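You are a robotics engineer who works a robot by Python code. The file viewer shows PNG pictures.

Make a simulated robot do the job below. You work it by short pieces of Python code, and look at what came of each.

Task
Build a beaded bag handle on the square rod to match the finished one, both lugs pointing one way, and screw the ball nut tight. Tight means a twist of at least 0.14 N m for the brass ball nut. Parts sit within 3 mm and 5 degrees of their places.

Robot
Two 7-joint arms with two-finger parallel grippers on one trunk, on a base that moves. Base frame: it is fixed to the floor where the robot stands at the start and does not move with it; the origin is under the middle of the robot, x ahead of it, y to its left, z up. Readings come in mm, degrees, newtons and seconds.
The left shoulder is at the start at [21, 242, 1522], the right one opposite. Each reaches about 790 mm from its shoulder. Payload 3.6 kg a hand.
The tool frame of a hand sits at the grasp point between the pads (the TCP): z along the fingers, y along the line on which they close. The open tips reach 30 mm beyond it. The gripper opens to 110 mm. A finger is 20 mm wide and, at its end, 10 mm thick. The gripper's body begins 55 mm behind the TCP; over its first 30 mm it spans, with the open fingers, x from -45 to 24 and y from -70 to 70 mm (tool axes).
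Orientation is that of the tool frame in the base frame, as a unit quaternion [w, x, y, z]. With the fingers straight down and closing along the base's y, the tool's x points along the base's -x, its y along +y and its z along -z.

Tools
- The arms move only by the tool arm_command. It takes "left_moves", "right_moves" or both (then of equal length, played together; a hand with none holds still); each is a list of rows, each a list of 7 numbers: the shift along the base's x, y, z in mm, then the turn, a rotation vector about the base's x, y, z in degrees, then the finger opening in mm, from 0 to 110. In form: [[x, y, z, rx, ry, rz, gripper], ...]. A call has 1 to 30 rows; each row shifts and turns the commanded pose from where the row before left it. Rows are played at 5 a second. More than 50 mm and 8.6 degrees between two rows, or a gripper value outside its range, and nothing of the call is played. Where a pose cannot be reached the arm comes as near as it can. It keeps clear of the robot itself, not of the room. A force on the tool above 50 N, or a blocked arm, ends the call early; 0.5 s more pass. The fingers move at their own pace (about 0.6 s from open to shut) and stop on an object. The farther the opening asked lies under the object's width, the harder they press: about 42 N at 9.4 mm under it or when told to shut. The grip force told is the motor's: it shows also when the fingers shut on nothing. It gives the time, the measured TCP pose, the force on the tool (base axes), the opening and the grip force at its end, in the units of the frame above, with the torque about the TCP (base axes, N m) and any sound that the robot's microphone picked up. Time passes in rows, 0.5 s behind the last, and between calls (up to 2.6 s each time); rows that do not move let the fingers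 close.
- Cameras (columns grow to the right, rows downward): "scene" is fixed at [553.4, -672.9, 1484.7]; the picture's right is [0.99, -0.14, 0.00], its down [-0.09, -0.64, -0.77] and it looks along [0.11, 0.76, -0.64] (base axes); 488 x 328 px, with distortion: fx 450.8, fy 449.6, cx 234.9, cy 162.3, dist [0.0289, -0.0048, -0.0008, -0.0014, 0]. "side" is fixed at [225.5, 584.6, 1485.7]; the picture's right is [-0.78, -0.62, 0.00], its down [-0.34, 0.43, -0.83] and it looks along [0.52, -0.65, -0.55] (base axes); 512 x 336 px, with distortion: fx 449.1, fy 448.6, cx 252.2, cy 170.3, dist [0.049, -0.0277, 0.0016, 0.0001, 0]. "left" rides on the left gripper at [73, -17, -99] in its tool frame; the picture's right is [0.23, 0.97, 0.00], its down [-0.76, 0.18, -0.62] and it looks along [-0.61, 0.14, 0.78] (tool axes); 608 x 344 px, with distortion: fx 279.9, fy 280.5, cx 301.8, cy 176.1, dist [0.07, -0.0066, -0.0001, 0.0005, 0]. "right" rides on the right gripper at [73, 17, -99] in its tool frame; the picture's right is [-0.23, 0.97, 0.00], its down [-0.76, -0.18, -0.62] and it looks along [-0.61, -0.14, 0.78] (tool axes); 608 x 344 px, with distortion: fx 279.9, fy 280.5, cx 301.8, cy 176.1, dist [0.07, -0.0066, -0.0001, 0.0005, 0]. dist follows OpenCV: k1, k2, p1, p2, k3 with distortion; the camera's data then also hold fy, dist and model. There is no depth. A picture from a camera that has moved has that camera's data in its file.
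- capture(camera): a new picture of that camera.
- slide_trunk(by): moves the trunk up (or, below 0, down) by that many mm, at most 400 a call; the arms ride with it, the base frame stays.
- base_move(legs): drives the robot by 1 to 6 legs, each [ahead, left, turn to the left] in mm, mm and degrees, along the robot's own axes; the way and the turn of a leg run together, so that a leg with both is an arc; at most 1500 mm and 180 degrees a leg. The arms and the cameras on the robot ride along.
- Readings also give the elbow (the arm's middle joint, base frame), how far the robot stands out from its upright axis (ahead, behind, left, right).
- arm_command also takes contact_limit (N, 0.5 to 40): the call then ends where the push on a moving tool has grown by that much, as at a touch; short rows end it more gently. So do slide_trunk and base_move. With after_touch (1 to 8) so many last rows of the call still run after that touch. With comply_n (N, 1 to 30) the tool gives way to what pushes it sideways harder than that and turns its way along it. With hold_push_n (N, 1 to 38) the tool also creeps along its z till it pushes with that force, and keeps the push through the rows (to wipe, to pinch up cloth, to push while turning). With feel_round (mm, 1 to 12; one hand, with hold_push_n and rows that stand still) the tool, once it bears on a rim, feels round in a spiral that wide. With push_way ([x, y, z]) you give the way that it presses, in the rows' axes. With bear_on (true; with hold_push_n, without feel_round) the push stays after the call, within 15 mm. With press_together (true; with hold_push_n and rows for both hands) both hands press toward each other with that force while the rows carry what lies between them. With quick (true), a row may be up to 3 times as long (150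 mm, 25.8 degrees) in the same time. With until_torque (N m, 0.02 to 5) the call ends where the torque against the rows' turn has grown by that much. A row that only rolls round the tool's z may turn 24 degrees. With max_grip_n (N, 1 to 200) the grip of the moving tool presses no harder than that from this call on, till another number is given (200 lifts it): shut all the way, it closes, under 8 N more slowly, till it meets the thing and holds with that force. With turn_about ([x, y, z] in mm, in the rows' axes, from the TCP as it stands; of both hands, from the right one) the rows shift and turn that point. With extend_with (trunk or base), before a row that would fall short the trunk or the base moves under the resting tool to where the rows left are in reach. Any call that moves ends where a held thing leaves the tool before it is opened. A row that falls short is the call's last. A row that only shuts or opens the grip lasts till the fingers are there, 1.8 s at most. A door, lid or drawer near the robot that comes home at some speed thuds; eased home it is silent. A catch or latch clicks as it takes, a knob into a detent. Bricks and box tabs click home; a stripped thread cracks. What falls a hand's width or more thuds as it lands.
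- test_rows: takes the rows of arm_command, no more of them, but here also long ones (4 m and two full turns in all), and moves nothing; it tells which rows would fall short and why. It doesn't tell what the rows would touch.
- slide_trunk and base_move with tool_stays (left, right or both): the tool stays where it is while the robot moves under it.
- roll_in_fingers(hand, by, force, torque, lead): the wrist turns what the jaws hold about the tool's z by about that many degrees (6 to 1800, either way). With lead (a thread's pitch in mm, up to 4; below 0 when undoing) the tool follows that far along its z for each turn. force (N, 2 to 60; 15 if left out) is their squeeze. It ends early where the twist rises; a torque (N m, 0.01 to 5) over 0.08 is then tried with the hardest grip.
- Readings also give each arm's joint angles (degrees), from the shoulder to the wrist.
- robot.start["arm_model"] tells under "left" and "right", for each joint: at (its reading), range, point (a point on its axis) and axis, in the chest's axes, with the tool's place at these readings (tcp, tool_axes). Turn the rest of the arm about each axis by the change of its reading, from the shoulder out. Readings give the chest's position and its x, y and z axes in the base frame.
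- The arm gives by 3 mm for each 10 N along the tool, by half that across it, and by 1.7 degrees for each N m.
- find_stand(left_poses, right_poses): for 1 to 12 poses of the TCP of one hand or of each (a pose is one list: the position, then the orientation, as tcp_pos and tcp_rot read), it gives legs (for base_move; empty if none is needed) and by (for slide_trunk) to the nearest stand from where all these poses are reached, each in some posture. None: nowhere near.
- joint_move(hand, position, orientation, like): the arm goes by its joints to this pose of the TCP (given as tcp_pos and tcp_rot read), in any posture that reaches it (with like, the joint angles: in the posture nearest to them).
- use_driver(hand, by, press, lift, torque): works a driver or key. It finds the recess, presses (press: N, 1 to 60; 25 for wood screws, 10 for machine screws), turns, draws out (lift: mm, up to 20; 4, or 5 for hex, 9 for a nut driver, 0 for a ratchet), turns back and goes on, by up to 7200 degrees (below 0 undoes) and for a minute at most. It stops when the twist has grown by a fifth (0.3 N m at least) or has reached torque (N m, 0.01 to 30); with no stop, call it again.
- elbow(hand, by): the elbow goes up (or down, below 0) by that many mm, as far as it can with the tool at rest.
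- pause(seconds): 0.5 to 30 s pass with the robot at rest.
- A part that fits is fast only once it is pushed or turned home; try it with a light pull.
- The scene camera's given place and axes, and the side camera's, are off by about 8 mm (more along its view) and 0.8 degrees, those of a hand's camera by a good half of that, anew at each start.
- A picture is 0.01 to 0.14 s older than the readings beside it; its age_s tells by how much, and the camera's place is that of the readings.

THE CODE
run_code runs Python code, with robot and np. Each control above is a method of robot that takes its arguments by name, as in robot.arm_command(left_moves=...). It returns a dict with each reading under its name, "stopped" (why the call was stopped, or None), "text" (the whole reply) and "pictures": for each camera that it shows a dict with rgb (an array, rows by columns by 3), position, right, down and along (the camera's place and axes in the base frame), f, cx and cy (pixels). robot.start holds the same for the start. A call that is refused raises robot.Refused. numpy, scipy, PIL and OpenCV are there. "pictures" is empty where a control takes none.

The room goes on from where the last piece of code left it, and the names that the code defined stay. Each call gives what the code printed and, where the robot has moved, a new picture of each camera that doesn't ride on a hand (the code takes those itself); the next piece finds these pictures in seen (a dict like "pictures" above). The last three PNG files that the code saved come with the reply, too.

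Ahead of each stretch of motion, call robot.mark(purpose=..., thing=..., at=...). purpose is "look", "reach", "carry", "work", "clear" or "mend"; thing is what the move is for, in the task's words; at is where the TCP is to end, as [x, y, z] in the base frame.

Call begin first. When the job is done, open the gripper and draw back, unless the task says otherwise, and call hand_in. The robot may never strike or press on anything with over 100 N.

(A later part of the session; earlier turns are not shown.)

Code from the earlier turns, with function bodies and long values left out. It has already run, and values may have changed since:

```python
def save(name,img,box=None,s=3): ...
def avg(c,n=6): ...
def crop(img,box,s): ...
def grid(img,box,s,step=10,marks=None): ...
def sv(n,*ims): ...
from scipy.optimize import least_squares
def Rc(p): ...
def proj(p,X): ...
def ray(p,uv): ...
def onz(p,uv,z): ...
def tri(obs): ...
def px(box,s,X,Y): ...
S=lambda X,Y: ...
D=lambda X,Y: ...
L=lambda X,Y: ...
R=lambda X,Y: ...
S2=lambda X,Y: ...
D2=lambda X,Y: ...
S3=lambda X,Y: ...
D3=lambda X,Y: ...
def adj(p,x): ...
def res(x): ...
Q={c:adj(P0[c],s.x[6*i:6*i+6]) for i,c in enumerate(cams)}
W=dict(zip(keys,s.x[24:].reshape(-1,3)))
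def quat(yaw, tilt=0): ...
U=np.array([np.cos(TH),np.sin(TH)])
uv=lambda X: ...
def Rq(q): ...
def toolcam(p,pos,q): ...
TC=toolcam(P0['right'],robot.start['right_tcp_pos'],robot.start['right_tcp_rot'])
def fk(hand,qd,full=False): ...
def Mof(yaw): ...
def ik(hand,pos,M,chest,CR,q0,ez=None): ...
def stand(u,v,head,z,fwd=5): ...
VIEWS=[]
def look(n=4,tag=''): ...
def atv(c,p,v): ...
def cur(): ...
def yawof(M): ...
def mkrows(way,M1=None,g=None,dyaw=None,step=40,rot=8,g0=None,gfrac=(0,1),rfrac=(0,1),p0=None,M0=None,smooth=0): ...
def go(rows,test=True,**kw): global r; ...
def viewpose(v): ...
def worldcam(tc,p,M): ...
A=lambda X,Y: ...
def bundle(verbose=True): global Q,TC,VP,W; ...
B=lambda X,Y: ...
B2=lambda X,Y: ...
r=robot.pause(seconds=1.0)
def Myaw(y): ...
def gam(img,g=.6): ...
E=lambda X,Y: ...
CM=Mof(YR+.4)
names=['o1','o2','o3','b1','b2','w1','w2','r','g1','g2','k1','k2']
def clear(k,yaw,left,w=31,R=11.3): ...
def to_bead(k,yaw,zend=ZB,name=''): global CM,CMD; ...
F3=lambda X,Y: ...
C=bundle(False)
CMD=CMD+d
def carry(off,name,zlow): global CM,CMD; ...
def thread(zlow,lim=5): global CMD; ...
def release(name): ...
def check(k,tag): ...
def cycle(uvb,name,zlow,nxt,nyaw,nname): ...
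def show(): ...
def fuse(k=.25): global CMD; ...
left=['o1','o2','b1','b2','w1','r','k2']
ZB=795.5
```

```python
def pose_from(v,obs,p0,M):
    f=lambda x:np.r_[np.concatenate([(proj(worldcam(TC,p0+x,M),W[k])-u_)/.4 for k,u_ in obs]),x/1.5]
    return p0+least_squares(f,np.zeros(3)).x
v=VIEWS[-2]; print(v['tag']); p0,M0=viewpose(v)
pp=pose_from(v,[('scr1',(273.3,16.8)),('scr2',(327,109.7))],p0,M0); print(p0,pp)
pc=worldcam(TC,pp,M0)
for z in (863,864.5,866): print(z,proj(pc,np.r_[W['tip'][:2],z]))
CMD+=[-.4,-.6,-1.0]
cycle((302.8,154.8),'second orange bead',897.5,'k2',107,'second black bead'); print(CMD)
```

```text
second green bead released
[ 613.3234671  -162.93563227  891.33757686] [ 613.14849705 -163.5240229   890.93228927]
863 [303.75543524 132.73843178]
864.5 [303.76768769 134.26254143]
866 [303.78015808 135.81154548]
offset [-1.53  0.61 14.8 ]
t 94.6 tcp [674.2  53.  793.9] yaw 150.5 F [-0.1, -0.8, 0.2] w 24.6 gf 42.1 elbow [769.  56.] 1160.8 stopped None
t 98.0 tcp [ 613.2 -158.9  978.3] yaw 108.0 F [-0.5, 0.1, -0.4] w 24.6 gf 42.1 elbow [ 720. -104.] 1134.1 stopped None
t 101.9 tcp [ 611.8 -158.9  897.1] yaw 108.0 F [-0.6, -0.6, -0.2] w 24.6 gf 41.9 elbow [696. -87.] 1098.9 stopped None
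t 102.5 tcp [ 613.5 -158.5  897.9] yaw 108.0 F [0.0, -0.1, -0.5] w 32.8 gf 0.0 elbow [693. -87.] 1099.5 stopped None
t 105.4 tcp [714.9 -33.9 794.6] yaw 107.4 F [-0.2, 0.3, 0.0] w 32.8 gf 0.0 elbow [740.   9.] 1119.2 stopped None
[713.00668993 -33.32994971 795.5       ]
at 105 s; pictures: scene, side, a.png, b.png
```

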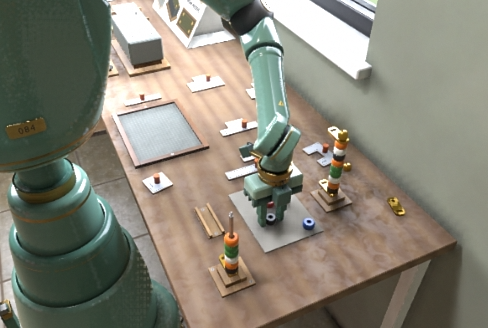

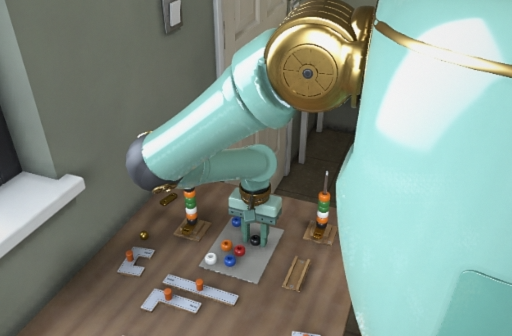

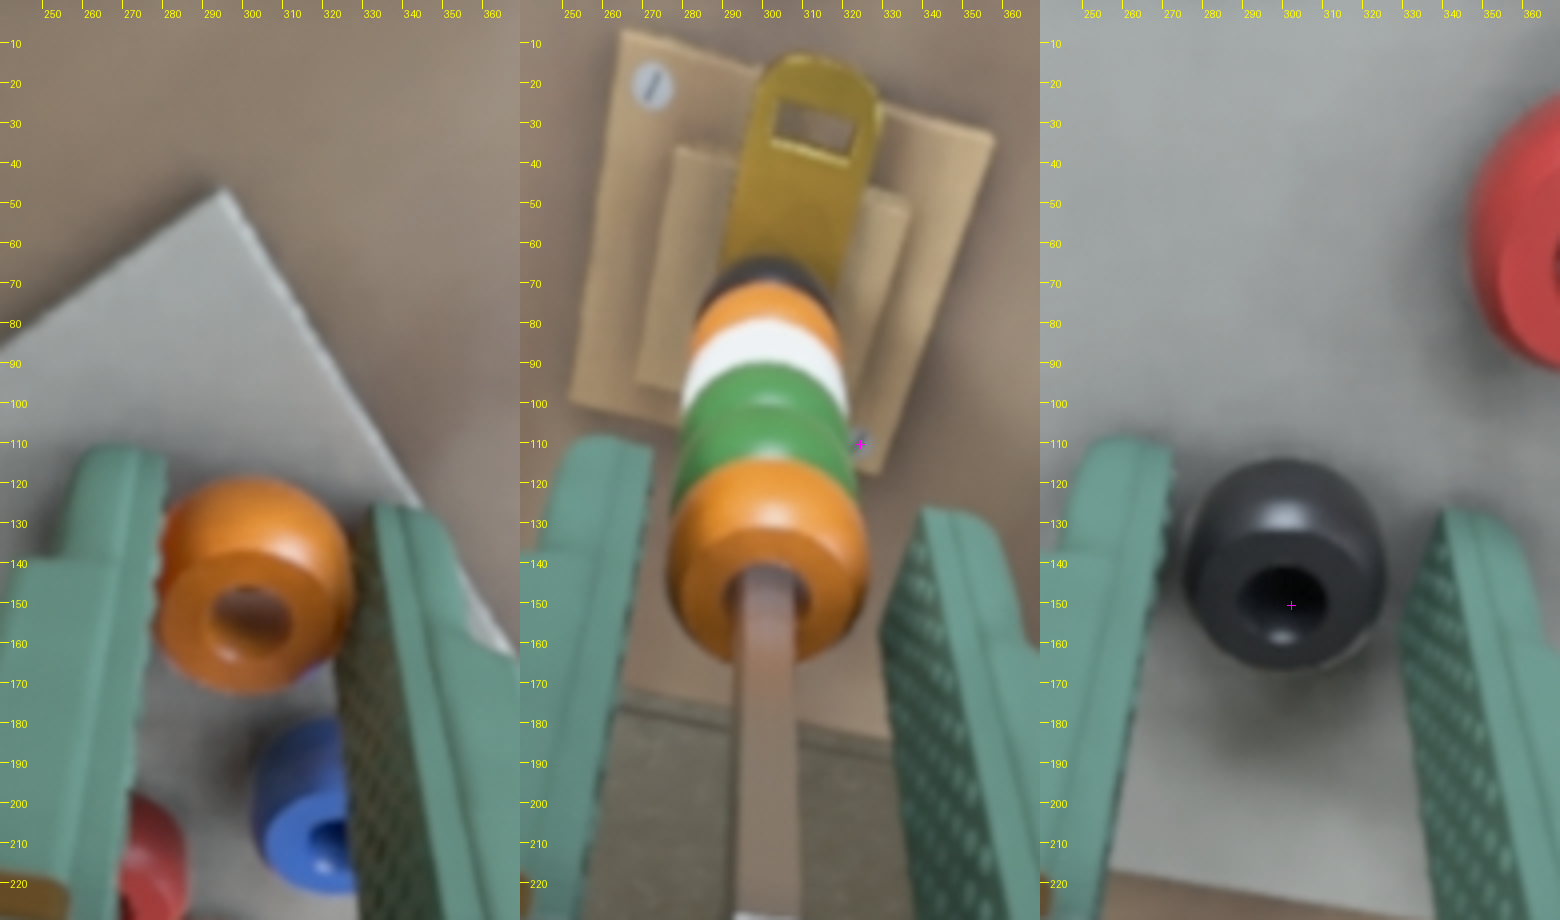

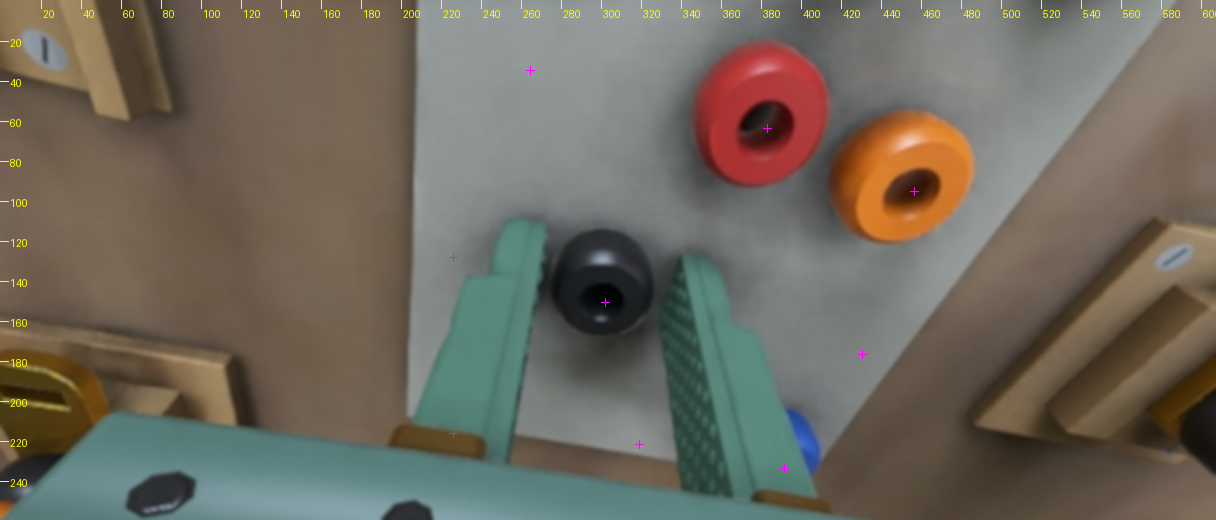

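```python
def cycle(uvb,name,zlow,nxt,nyaw,nname):
    t=onz(TC,uvb,CMD[2]-780.0); print('offset',t.round(2))
    go([[0,0,0,0,0,0,0]],test=False)
    if not 21.5<r['left_grip_width']<26: print('bad grip'); return
    i0=check([],name+' gripped')
    if not carry((t[0],0),name,zlow): return
    if not thread(zlow): sv('a.png',i0,check(['scr2'],'stopped')); return
    release(name); i1=check(['scr2'],name+' released')
    if nxt is None: sv('a.png',i0,i1); return
    if to_bead(nxt,nyaw,name=nname):
        i2=check([nxt],'at '+nxt); sv('a.png',i0,i1,i2)
        pc=worldcam(TC,CMD,CM); sv('b.png',grid(VIEWS[-1]['rgb'],(0,0,608,260),2,20,marks=[proj(pc,W[k]) for k in names if ((W[k]-pc['position'])@pc['along'])>40]))
cycle((300.3,149.7),'second black bead',913.5,'w1',62,'second white bead'); print(CMD)
```

```text
offset [ 0.59 -1.12 15.5 ]
t 105.9 tcp [715.1 -34.1 794.1] yaw 107.4 F [-0.4, 0.5, -0.2] w 24.7 gf 42.2 elbow [740.  10.] 1119.4 stopped None
t 109.1 tcp [ 612.  -162.   978.6] yaw 107.8 F [-0.2, 0.7, 0.3] w 24.7 gf 42.5 elbow [ 719. -108.] 1142.3 stopped None
t 112.4 tcp [ 613.7 -163.1  913.1] yaw 107.8 F [0.3, 0.4, 0.9] w 24.7 gf 42.0 elbow [700. -90.] 1109.0 stopped None
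t 113.1 tcp [ 613.4 -162.7  913.9] yaw 107.8 F [0.1, -0.1, -0.8] w 32.6 gf 0.1 elbow [700. -90.] 1109.0 stopped None
t 117.0 tcp [753.2  76.4 794.3] yaw 62.3 F [0.3, 0.7, -0.1] w 32.6 gf 0.0 elbow [785.  51.] 1190.8 stopped None
[753.50228056  76.22406433 795.5       ]
at 117 s; pictures: scene, side, a.png, b.png
```

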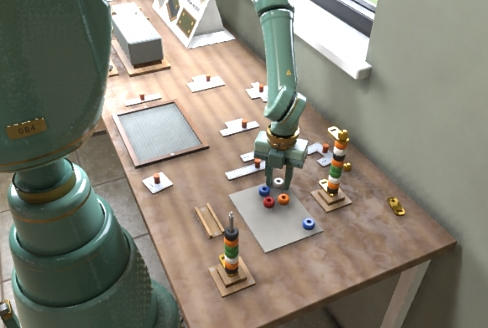

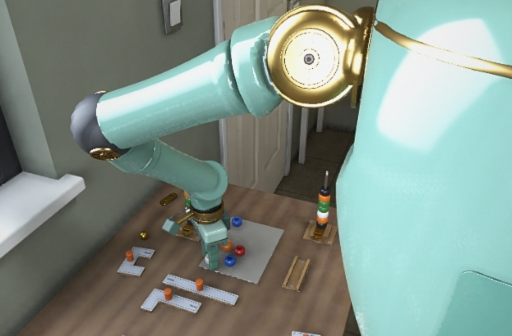

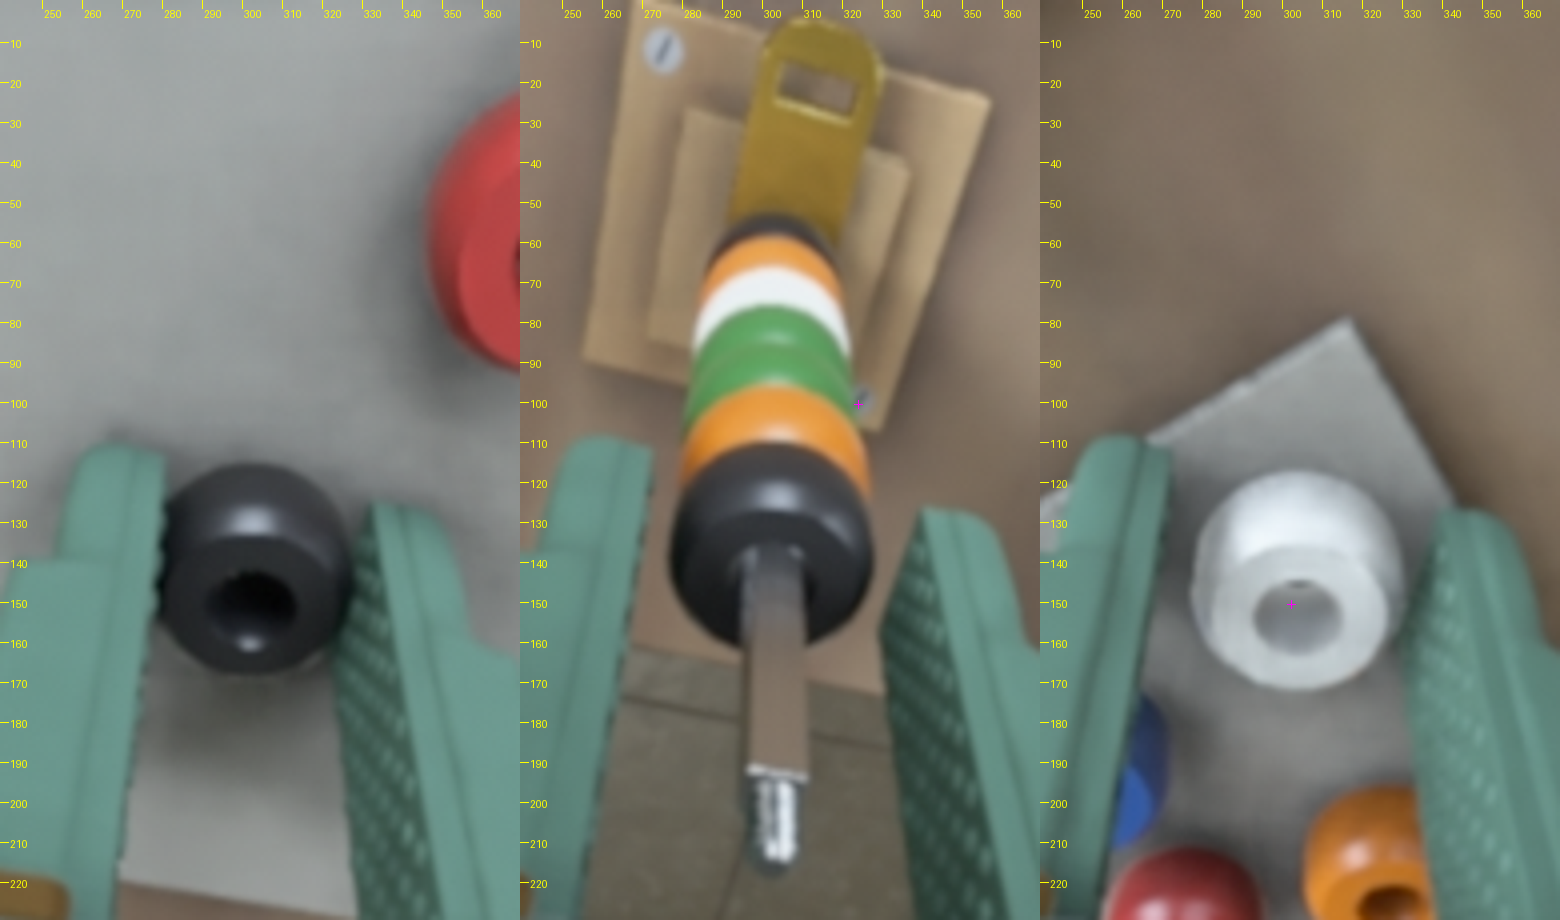

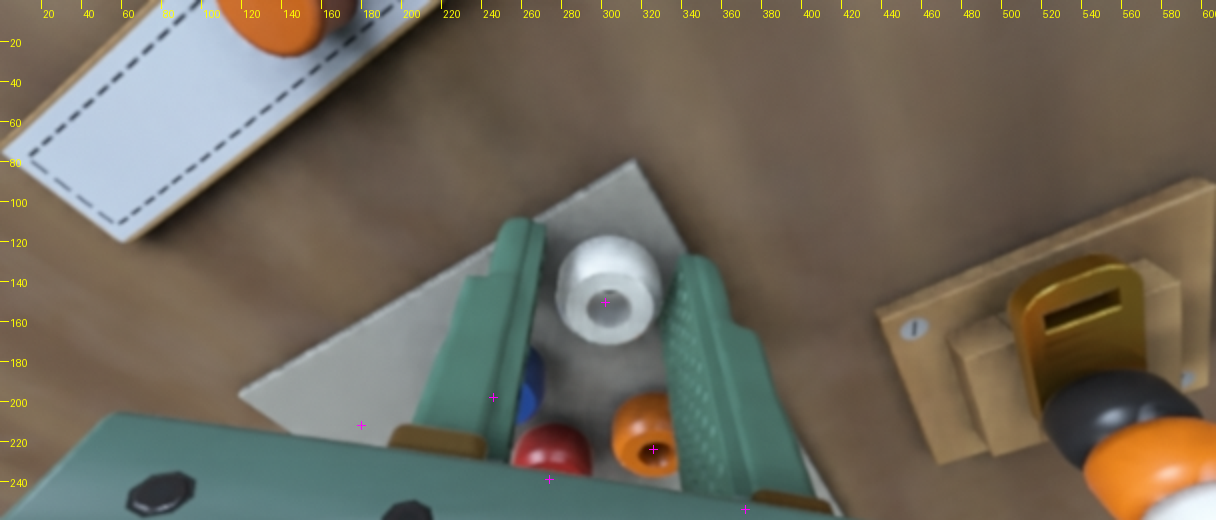

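```python
CMD[2]-=.5
cycle((303.9,153.8),'second white bead',928.5,'o2',163,'third orange bead'); print(CMD)
```

```text
offset [-0.98  1.02 15.  ]
t 117.5 tcp [753.4  76.1 794.5] yaw 62.3 F [0.0, 0.8, 0.7] w 23.8 gf 42.1 elbow [786.  48.] 1195.1 stopped None
t 121.4 tcp [ 613.9 -159.4  980. ] yaw 107.8 F [0.0, 0.0, -0.2] w 23.8 gf 41.7 elbow [ 720. -109.] 1139.3 stopped None
t 124.1 tcp [ 612.6 -159.   929.9] yaw 107.8 F [0.3, 0.1, -0.4] w 23.8 gf 42.1 elbow [707. -96.] 1117.1 stopped None
t 124.7 tcp [ 613.  -159.9  928.7] yaw 107.8 F [0.7, -0.6, -0.5] w 32.9 gf 0.1 elbow [707. -96.] 1117.1 stopped None
t 128.2 tcp [755.   21.3 795.1] yaw 163.2 F [-0.1, -0.1, 0.6] w 32.9 gf 0.1 elbow [764.  36.] 1150.6 stopped None
[753.99188523  21.82367387 795.5       ]
at 128 s; pictures: scene, side, a.png, b.png
```

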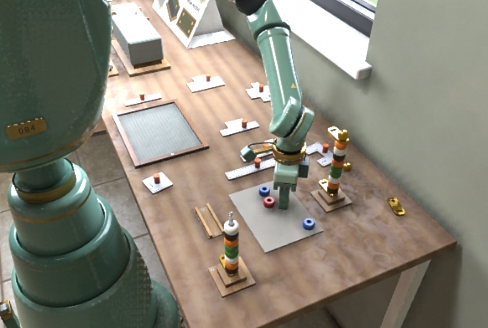

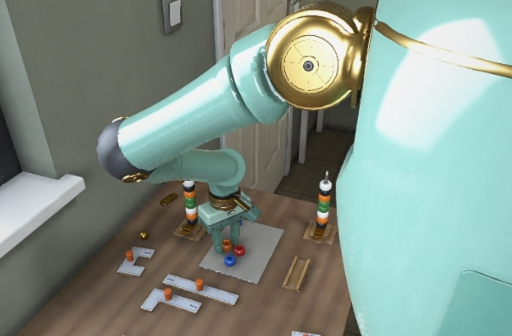

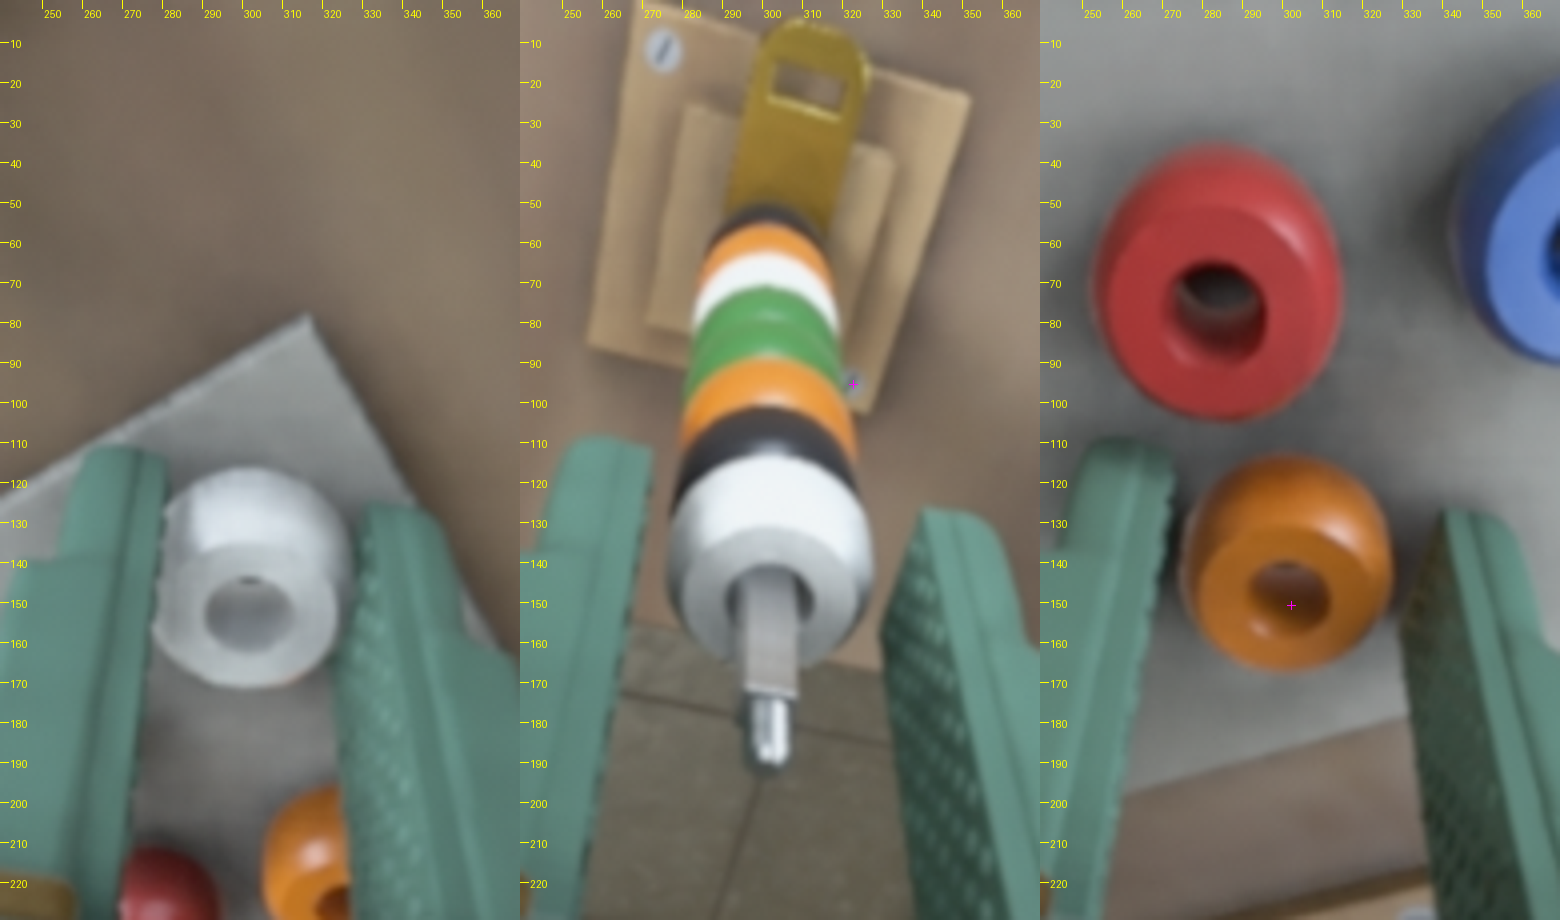

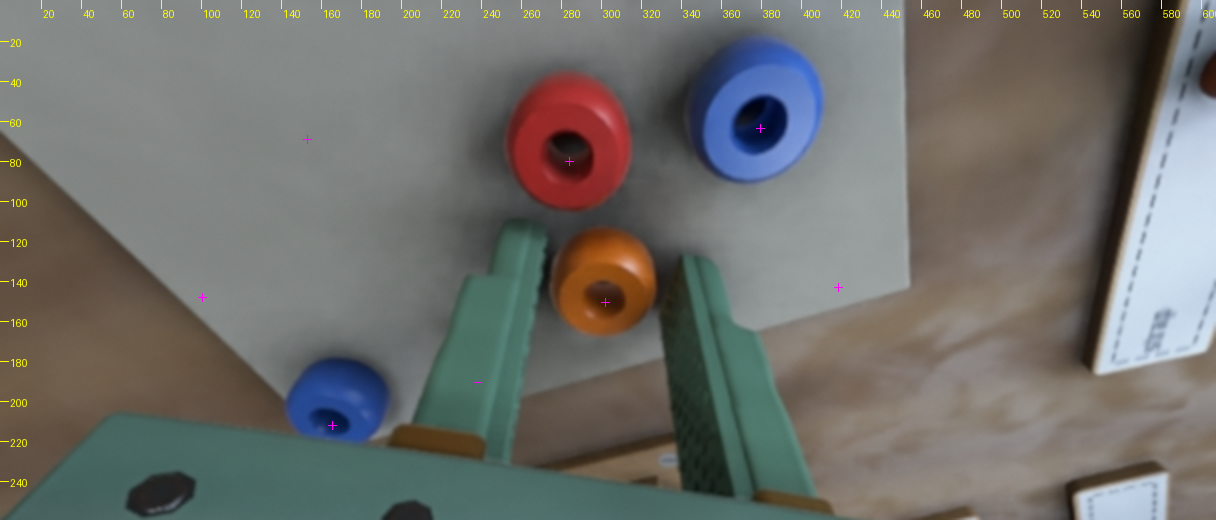

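```python
cycle((301.7,148.8),'third orange bead',944.5,None,0,''); print(CMD)
v=look(6,tag='9 beads'); print(len(VIEWS)-1)
sv('b.png',grid(gam(v['rgb'],.8),(270,105,335,185),14,5)); sv('c.png',grid(v['rgb'],(0,0,608,344),2,20))
```

```text
offset [ 1.24 -0.59 15.5 ]
t 128.7 tcp [755.1  21.1 795.6] yaw 163.2 F [0.0, 0.6, -0.1] w 23.8 gf 42.0 elbow [763.  35.] 1151.0 stopped None
t 132.3 tcp [ 614.6 -162.1  979.1] yaw 107.7 F [-0.5, -0.1, 0.0] w 23.8 gf 42.0 elbow [ 716. -109.] 1138.1 stopped None
t 134.2 tcp [ 613.1 -161.8  946.2] yaw 108.0 F [0.0, 0.1, 0.0] w 23.8 gf 41.3 elbow [706. -96.] 1120.2 stopped None
t 134.7 tcp [ 613.8 -162.2  945. ] yaw 108.0 F [1.0, -0.4, -0.2] w 33.0 gf 0.1 elbow [706. -96.] 1120.2 stopped None
[ 612.97655953 -162.07991695  944.5       ]
47
at 135 s; pictures: scene, side, a.png, b.png, c.png
```

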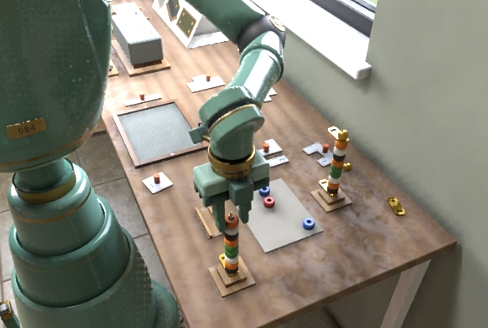

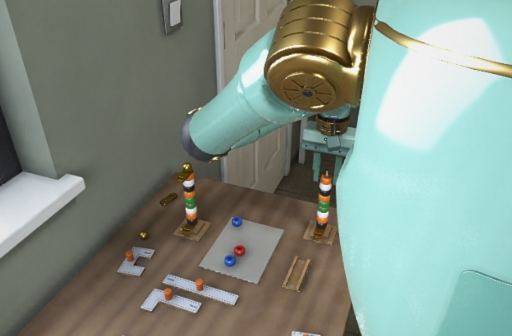

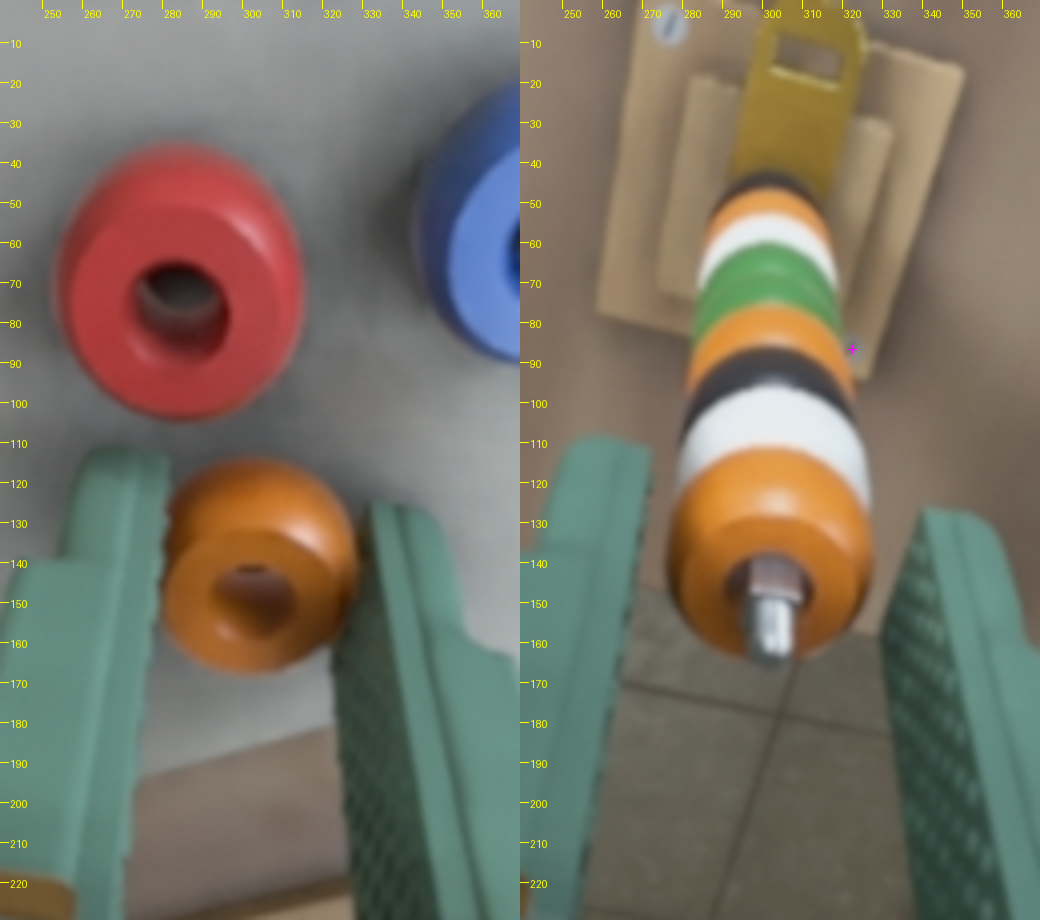

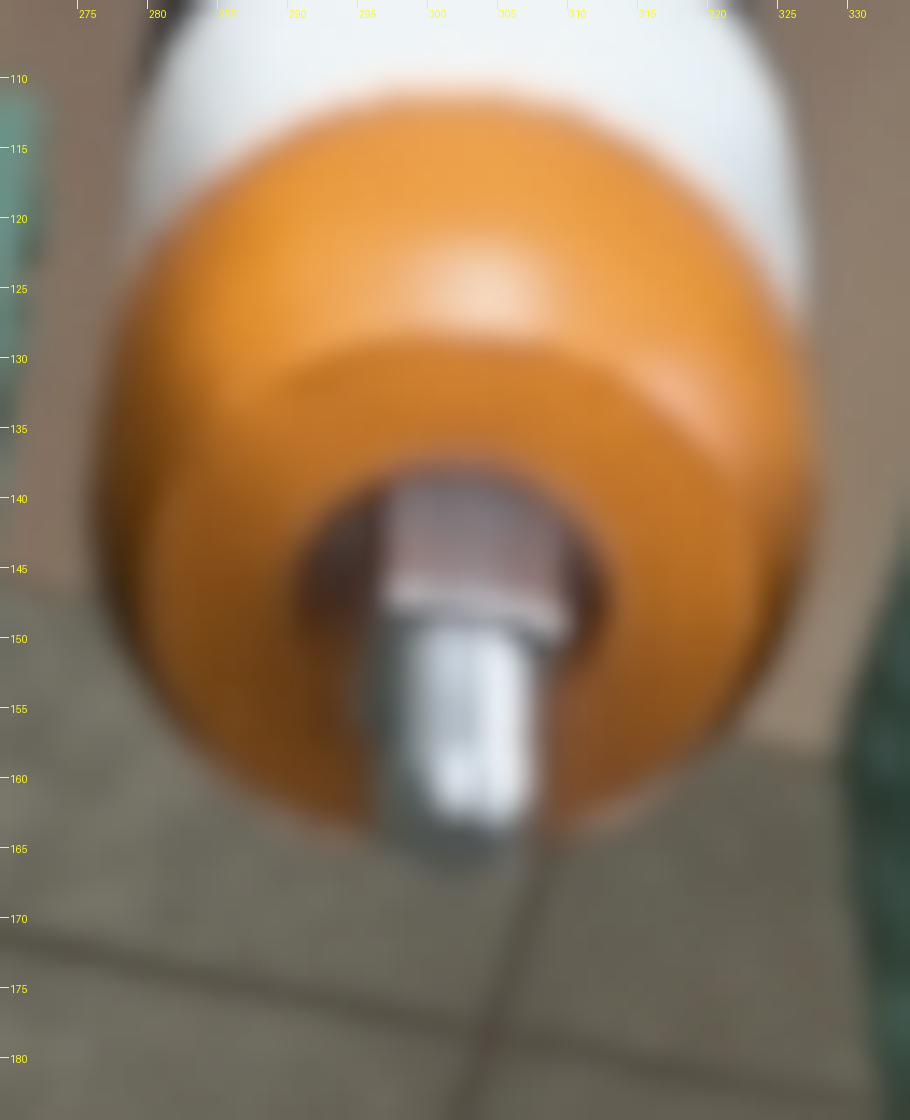

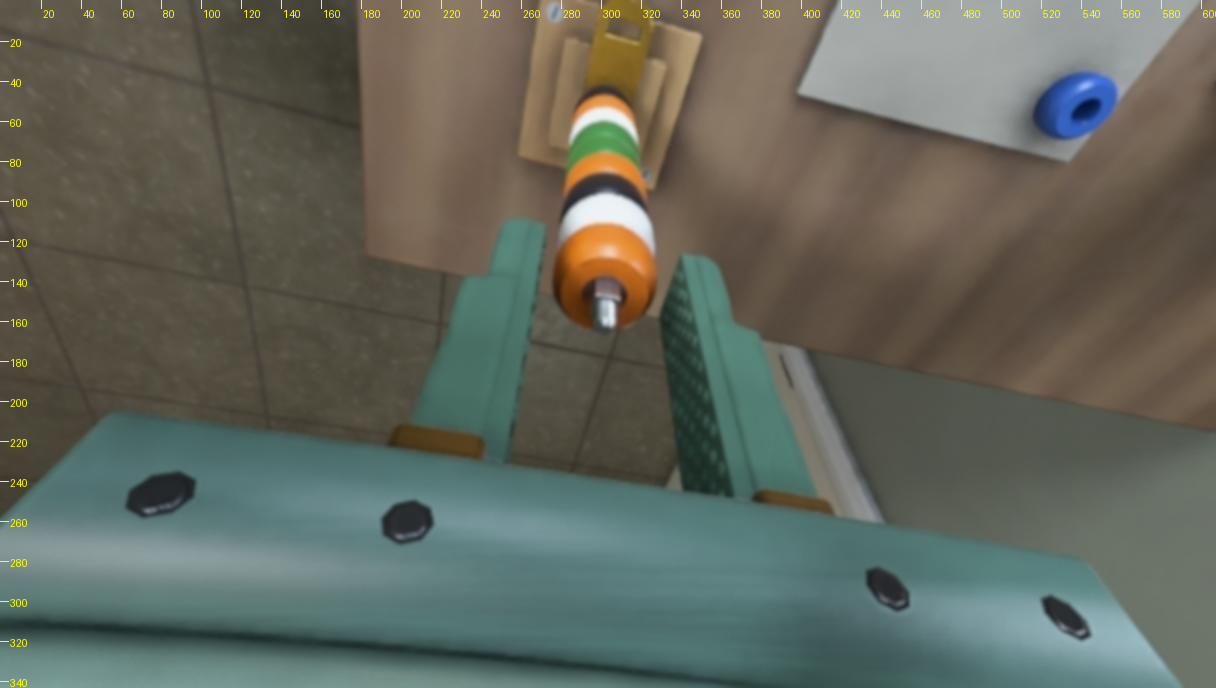

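```python
h2=onz(Q['scene'],(392.3,200.2),765.3); s2=onz(Q['scene'],(398.8,210.3),765.3)
print(h2,s2,onz(Q['side'],(164.3,200.6),765.3),onz(Q['side'],(172.3,194.8),765.3),uv(h2),uv(s2),np.degrees(np.arctan2(*(s2-h2)[1::-1])))
for a,b in [((364.7,60.3),(58,179.3)),((371.3,65.5),(66,173.2)),((355.5,79),(85,187.5))]:
    X=tri([(Q['scene'],a),(Q['side'],b)]); print('sill',X.round(1),uv(X))
print('table corner',uv(onz(Q['scene'],(456.5,240.5),759.7)),uv(onz(C[14],(566,216),759.7)),'nut',W['nut'],uv(W['nut']),'model',W['mnut'],uv(W['mnut']))
print(r['left_joint angles'],r['chest position'],r['chest axes'],r['trunk travel left (down, up)'])
g2_=h2+13*(s2-h2)/np.linalg.norm(s2-h2); g2_[2]=790
for yaw in (93,-87):
    rows=[[0,0,60,0,0,0,33],list(np.r_[g2_[:2]-CMD[:2],0])+[0,0,(yaw-107.7) if yaw>0 else 165,33],[0,0,790-CMD[2]-60,0,0,0,33]]
    print(yaw,robot.test_rows(left_moves=rows)['text'])
    print(robot.find_stand(left_poses=[list(g2_)+quat(yaw),[612,-161,990]+quat(107 if yaw<0 else -73),[935,115,795]+quat(107)])['text'])
```

```text
[1000.49639347   -8.39472704  765.3       ] [1002.0319908   -40.45510792  765.3       ] [1001.01296657  -10.93589126  765.3       ] [1003.46199639  -41.87006697  765.3       ] [ 954. -301.] [ 946. -332.] -87.25779749585465
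sill [987.9 250.2 981.5] [1018.  -50.]
sill [996.4 227.2 979.8] [1019.  -74.]
sill [958.5 215.  953.9] [979. -75.]
table corner [1001. -446.] [1003. -444.] nut [934.62952999 114.05299239 769.48491418] [ 927. -164.] model [865.16012417  20.17965603 943.89854324] [ 833. -234.]
[31.9, 42.8, -44.7, 107.5, 91.0, -119.9, 81.8] [241.6, 94.0, 1322.0] [[0.3667, -0.9288, -0.0539], [0.9301, 0.3673, 0.0], [0.0198, -0.0502, 0.9985]] [-436.0, 327.0]
93 left hand would fall short: row 3 (row 3: the arm is stretched; short by 115.0 mm and 0.0 degrees; the last pose is in reach with the trunk moved by -200.0 mm; with extend_with the robot looks for a place from which the rows are in reach)
legs: []
by: -400.0
-87 left hand would fall short: row 3 (row 3: the arm is stretched; short by 114.0 mm and 0.0 degrees; the last pose is in reach with the trunk moved by -200.0 mm; with extend_with the robot looks for a place from which the rows are in reach)
legs: [[0.0, 75.0, 0.0]]
by: -200.0
at 135 s; pictures: scene, side
```

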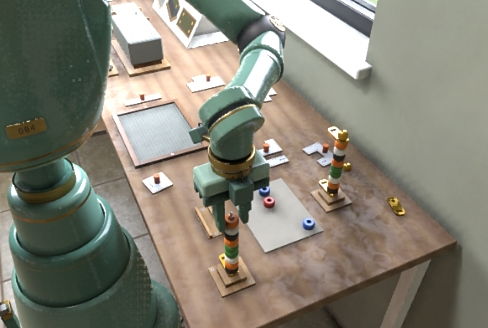

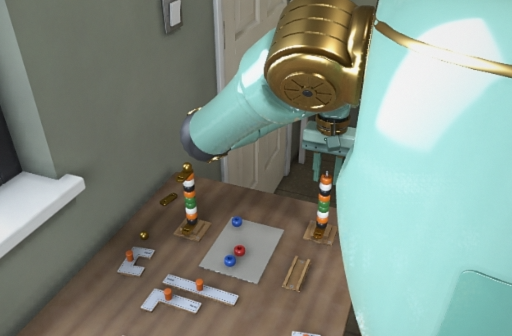

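```python
print('edge',[uv(onz(Q['scene'],p,759.7)) for p in [(300,103),(365,160)]])
U3=np.r_[U,0]
g2_=np.array([1001.4,-22.5,790])
robot.mark(purpose='reach',thing='second lug',at=list(g2_))
tgt=g2_-15*U3; tgt[2]=1000
rows=mkrows([CMD+[0,0,52],tgt],Mof(92.7),g=34+2,g0=33,p0=CMD,M0=CM,rfrac=(.2,.9),smooth=2,step=30)
for x in rows: x[6]=33
if go(rows) and not r['stopped']: CMD=tgt; CM=Mof(92.7)
print(r['left_joint angles'])
def armpts():
    CR=np.array(r['chest axes']).T; ch=np.array(r['chest position']); p,Mq,pts,ax=fk('left',r['left_joint angles'],True)
    pts=pts@CR.T+ch; ax=ax@CR.T
    print('shoulder',uv(pts[1]),pts[1][2].round(),'elbow',uv(pts[3]),pts[3][2].round(),'wrist',uv(pts[5]),pts[5][2].round(),'ax6',uv(ax[5]*100),'fk tcp',(CR@p+ch).round(1))
    a,b=pts[3],pts[5]; t=np.linspace(0,1,50)[:,None]; L_=a+(b-a)*t; return L_
L_=armpts()
for dz in (0,-160,-210): print(dz,np.linalg.norm(L_+[0,0,dz]-W['mnut'],axis=1).min())
v=look(4,tag='over lug2 high'); print(len(VIEWS)-1); sv('a.png',grid(v['rgb'],(0,0,608,344),2,20))
```

```text
edge [array([981., 144.]), array([ 992., -153.])]
t 138.2 tcp [ 991.2  -26.2 1001.9] yaw 92.8 F [-0.7, 0.3, 0.4] w 33.0 gf 0.1 elbow [777. -74.] 1205.3 stopped None
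[38.2, 60.3, -18.0, 51.6, 94.2, -109.8, -8.2]
shoulder [501.  20.] 1322.0 elbow [776. -74.] 1205.0 wrist [ 939. -313.] 1192.0 ax6 [-86.   9.] fk tcp [ 989.3  -25.6 1001.6]
0 256.8789344678047
-160 102.784458699088
-210 60.93648676830051
48
at 138 s; pictures: scene, side, a.png
```

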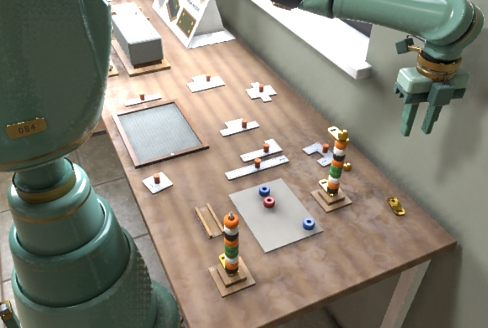

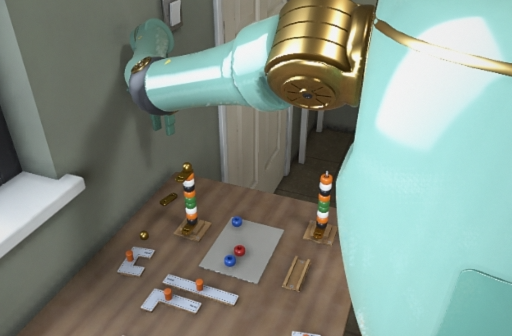

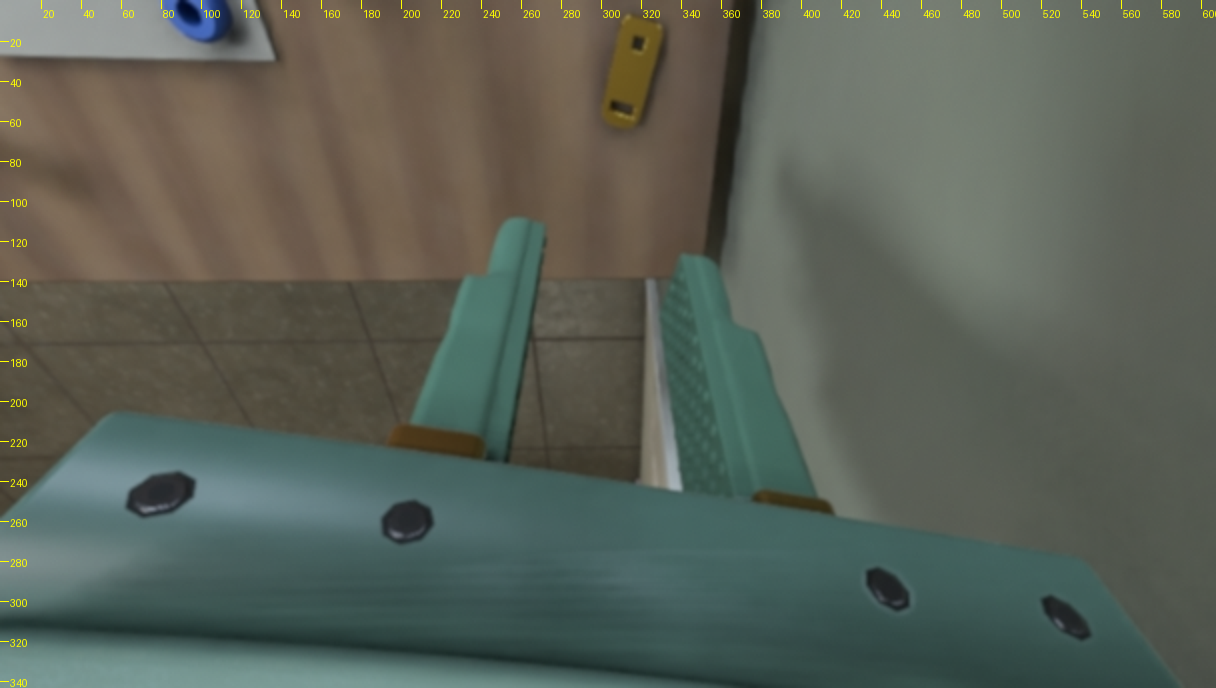

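```python
v=VIEWS[48]; pc=worldcam(TC,*viewpose(v))
print('matC',onz(pc,(137.7,29.7),763.3),W['matC'])
a=onz(pc,(318.3,21),765.3); b=onz(pc,(310.3,53.5),765.3); print(a,b,uv(a),uv(b))
print('edge',[uv(onz(pc,p,759.7)) for p in [(367,2),(359,65),(351.5,124)]])
print('door frame',[ (z,uv(onz(pc,(340,244),z))) for z in (0,)])
sv('a.png',grid(gam(v['rgb']),(290,0,400,135),8,10))
```

```text
matC [822.9239824  -71.91219581 763.3       ] [820.9855406  -72.96247797 763.23796927]
[1003.00671939   -8.91372806  765.3       ] [1004.24287951  -41.15087394  765.3       ] [ 957. -302.] [ 948. -333.]
edge [array([1006., -288.]), array([1005., -348.]), array([1004., -425.])]
door frame [(0, array([ 1150., -1675.]))]
at 138 s; pictures: a.png
```

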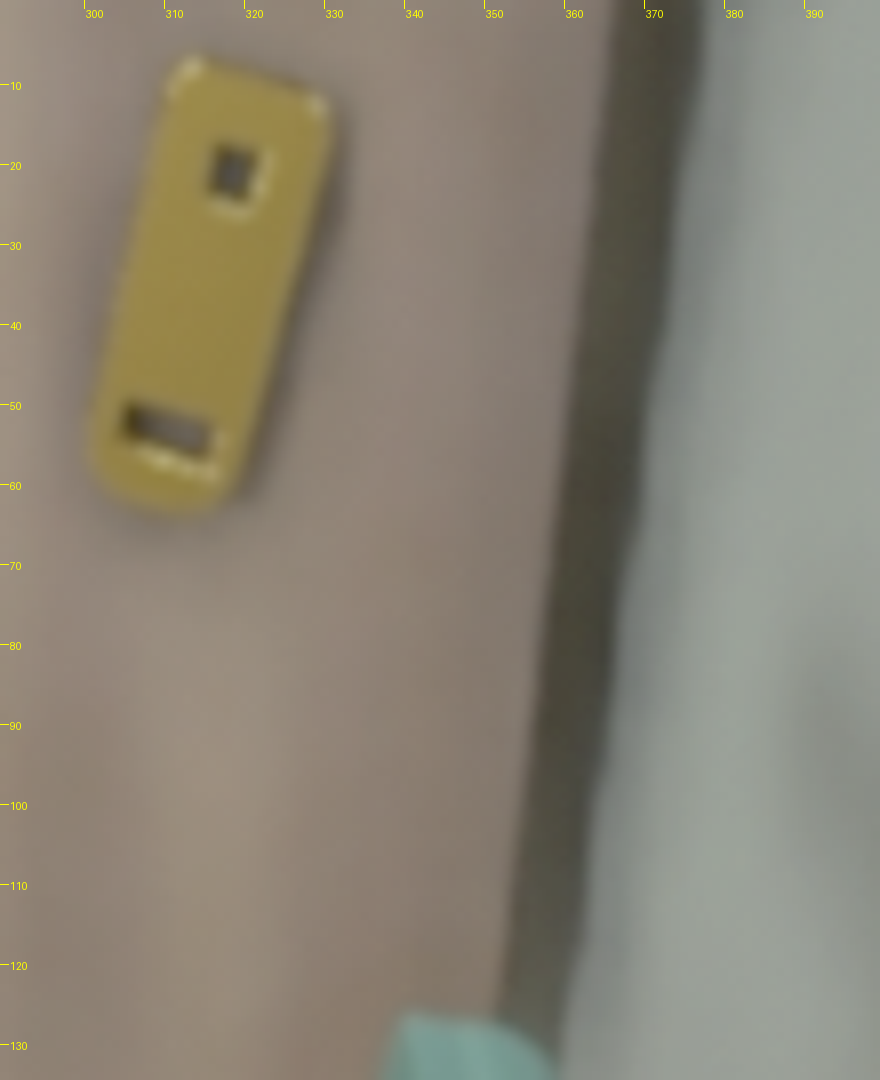

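```python
r=robot.slide_trunk(by=-160); show(); print(r['left_joint angles'],r['chest position'],r['right_tcp_pos'],r['right_force'])
L_=armpts()
for dz in (0,-50): print(dz,np.linalg.norm(L_+np.linspace(.3,1,50)[:,None]*[0,0,dz]-W['mnut'],axis=1).min())
v=look(6,tag='over lug2 840'); print(len(VIEWS)-1); sv('a.png',grid(v['rgb'],(0,0,608,344),2,20)); sv('b.png',grid(gam(v['rgb']),(270,40,400,180),8,10))
```

```text
t 140.8 tcp [986.7 -27.9 840.5] yaw 92.8 F [0.0, -0.5, 0.7] w 33.0 gf 0.0 elbow [796. -61.] 1062.5 stopped None
[28.4, 70.0, -15.6, 64.9, 103.4, -103.5, -4.8] [256.5, 57.0, 1164.8] [211.6, -297.7, 701.2] [-0.3, 0.2, 0.2]
shoulder [505. -20.] 1162.0 elbow [799. -60.] 1063.0 wrist [ 936. -313.] 1032.0 ax6 [-86.  14.] fk tcp [987.5 -26.1 842. ]
0 113.2310397069432
-50 82.58084025340555
49
at 141 s; pictures: scene, side, a.png, b.png
```

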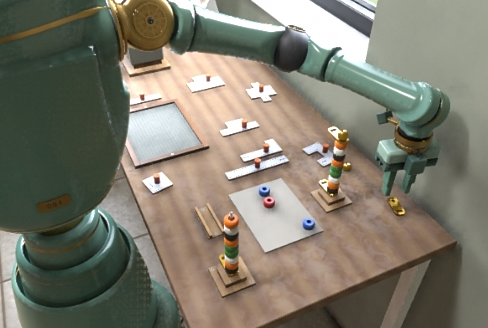

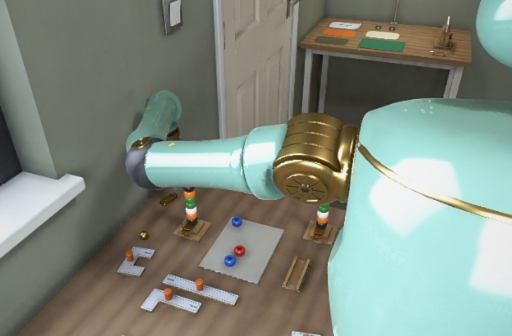

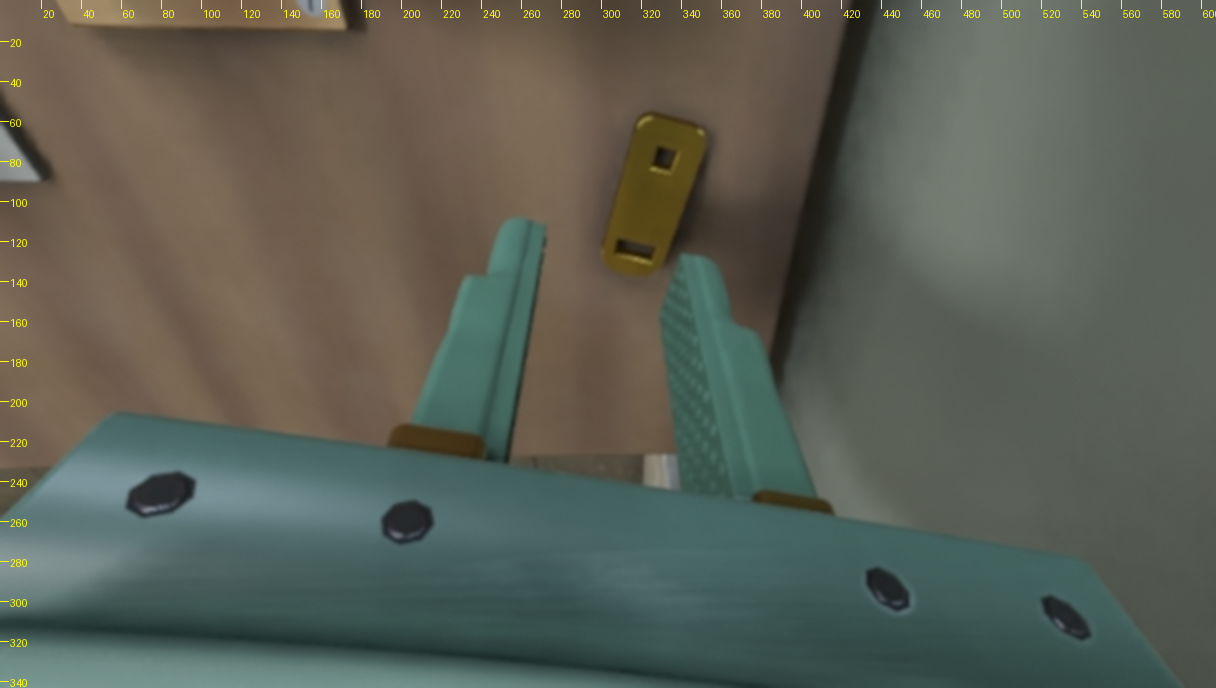

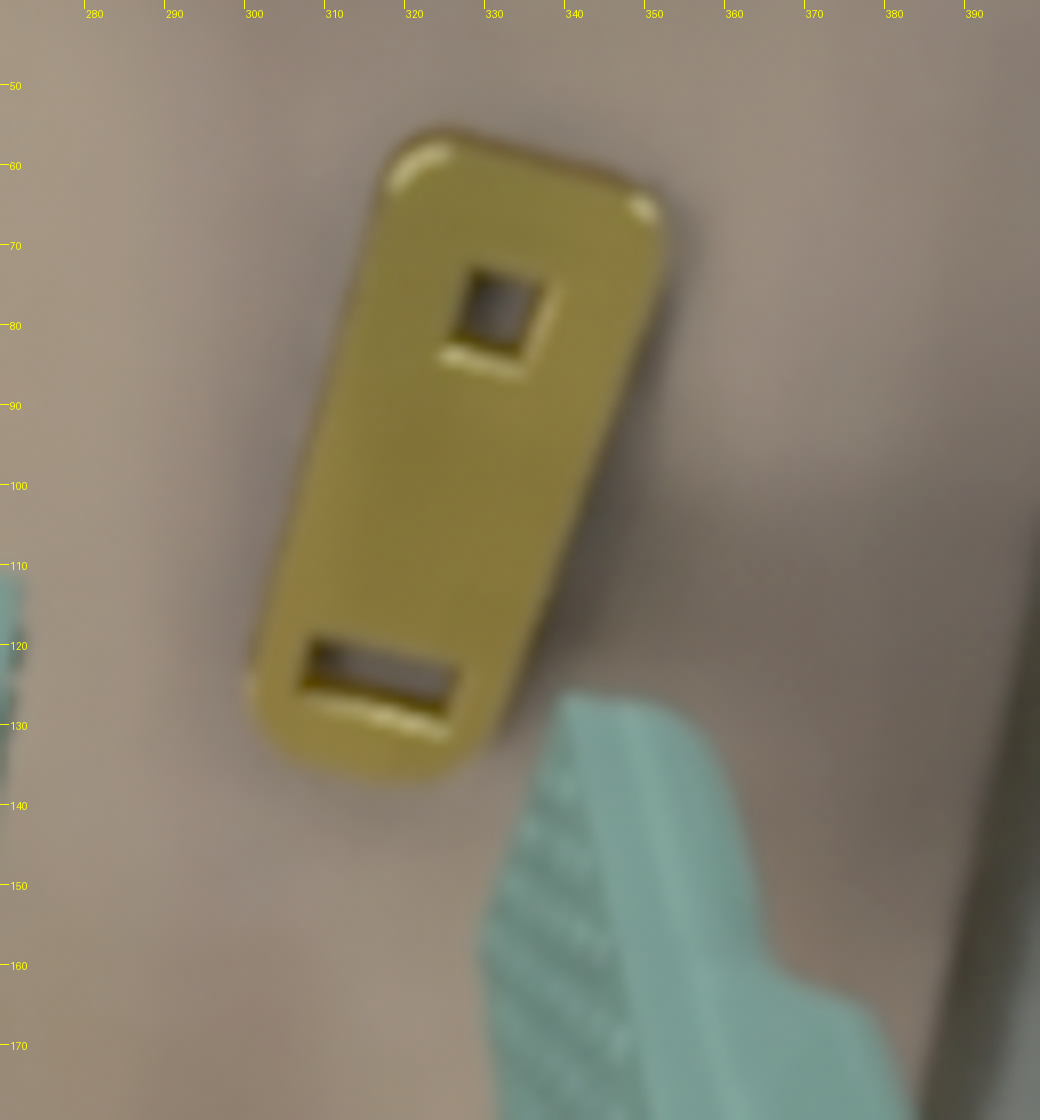

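```python
B=lambda X,Y:px((270,40),8,X,Y)
a=onz(TC,B(498,313),75.5); b=onz(TC,B(381,680),75.5); print(a,b,np.linalg.norm(a-b))
ang=np.degrees(np.arctan2((a-b)[1],(a-b)[0])); print('lug yaw in tool',ang)
gt=a+(b-a)*13/32; print(gt)
CMD=np.array([987.3,-27.2,840.8]); CM=Mof(92.75)
tgt=CMD+CM@[gt[0],gt[1],0]; tgt[2]=796; print(tgt,uv(tgt))
yl2=92.75-(ang-0.5)
rows=mkrows([np.r_[tgt[:2],815],tgt],Mof(yl2),g=33,p0=CMD,M0=CM,smooth=2,step=8)
rows+=[[0,0,-1,0,0,0,33]]*9
go(rows,contact_limit=3); L_=armpts(); print(np.linalg.norm(L_-W['mnut'],axis=1).min())
v=look(6,tag='touch lug2'); print(len(VIEWS)-1); sv('b.png',grid(gam(v['rgb']),(250,70,370,210),8,10))
```

```text
[16.52169415 14.60541921 75.5       ] [-15.6046656   14.11839182  75.5       ] 32.1300511499666
lug yaw in tool 0.8685228160744384
[ 3.4703605  14.40756433 75.5       ]
[1001.52447099  -23.04238804  796.        ] [ 951. -315.]
t 145.1 tcp [1001.9  -23.1  789.1] yaw 92.8 F [0.0, 1.0, 1.7] w 33.0 gf 0.4 elbow [781. -86.] 1035.4 stopped stopped in row 16 (left hand): the force on the tool changed by as much as was asked; the commanded pose now lies on the row's line, as far along as the tool got
  >> stopped in row 16 (left hand): the force on the tool changed by as much as was asked; the commanded pose now lies on the row's line, as far along as the tool got
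shoulder [504. -21.] 1162.0 elbow [784. -85.] 1035.0 wrist [ 952. -314.] 980.0 ax6 [-87.  -1.] fk tcp [1002.1  -22.2  790.4]
77.62481641833328
50
at 145 s; pictures: scene, side, b.png
```

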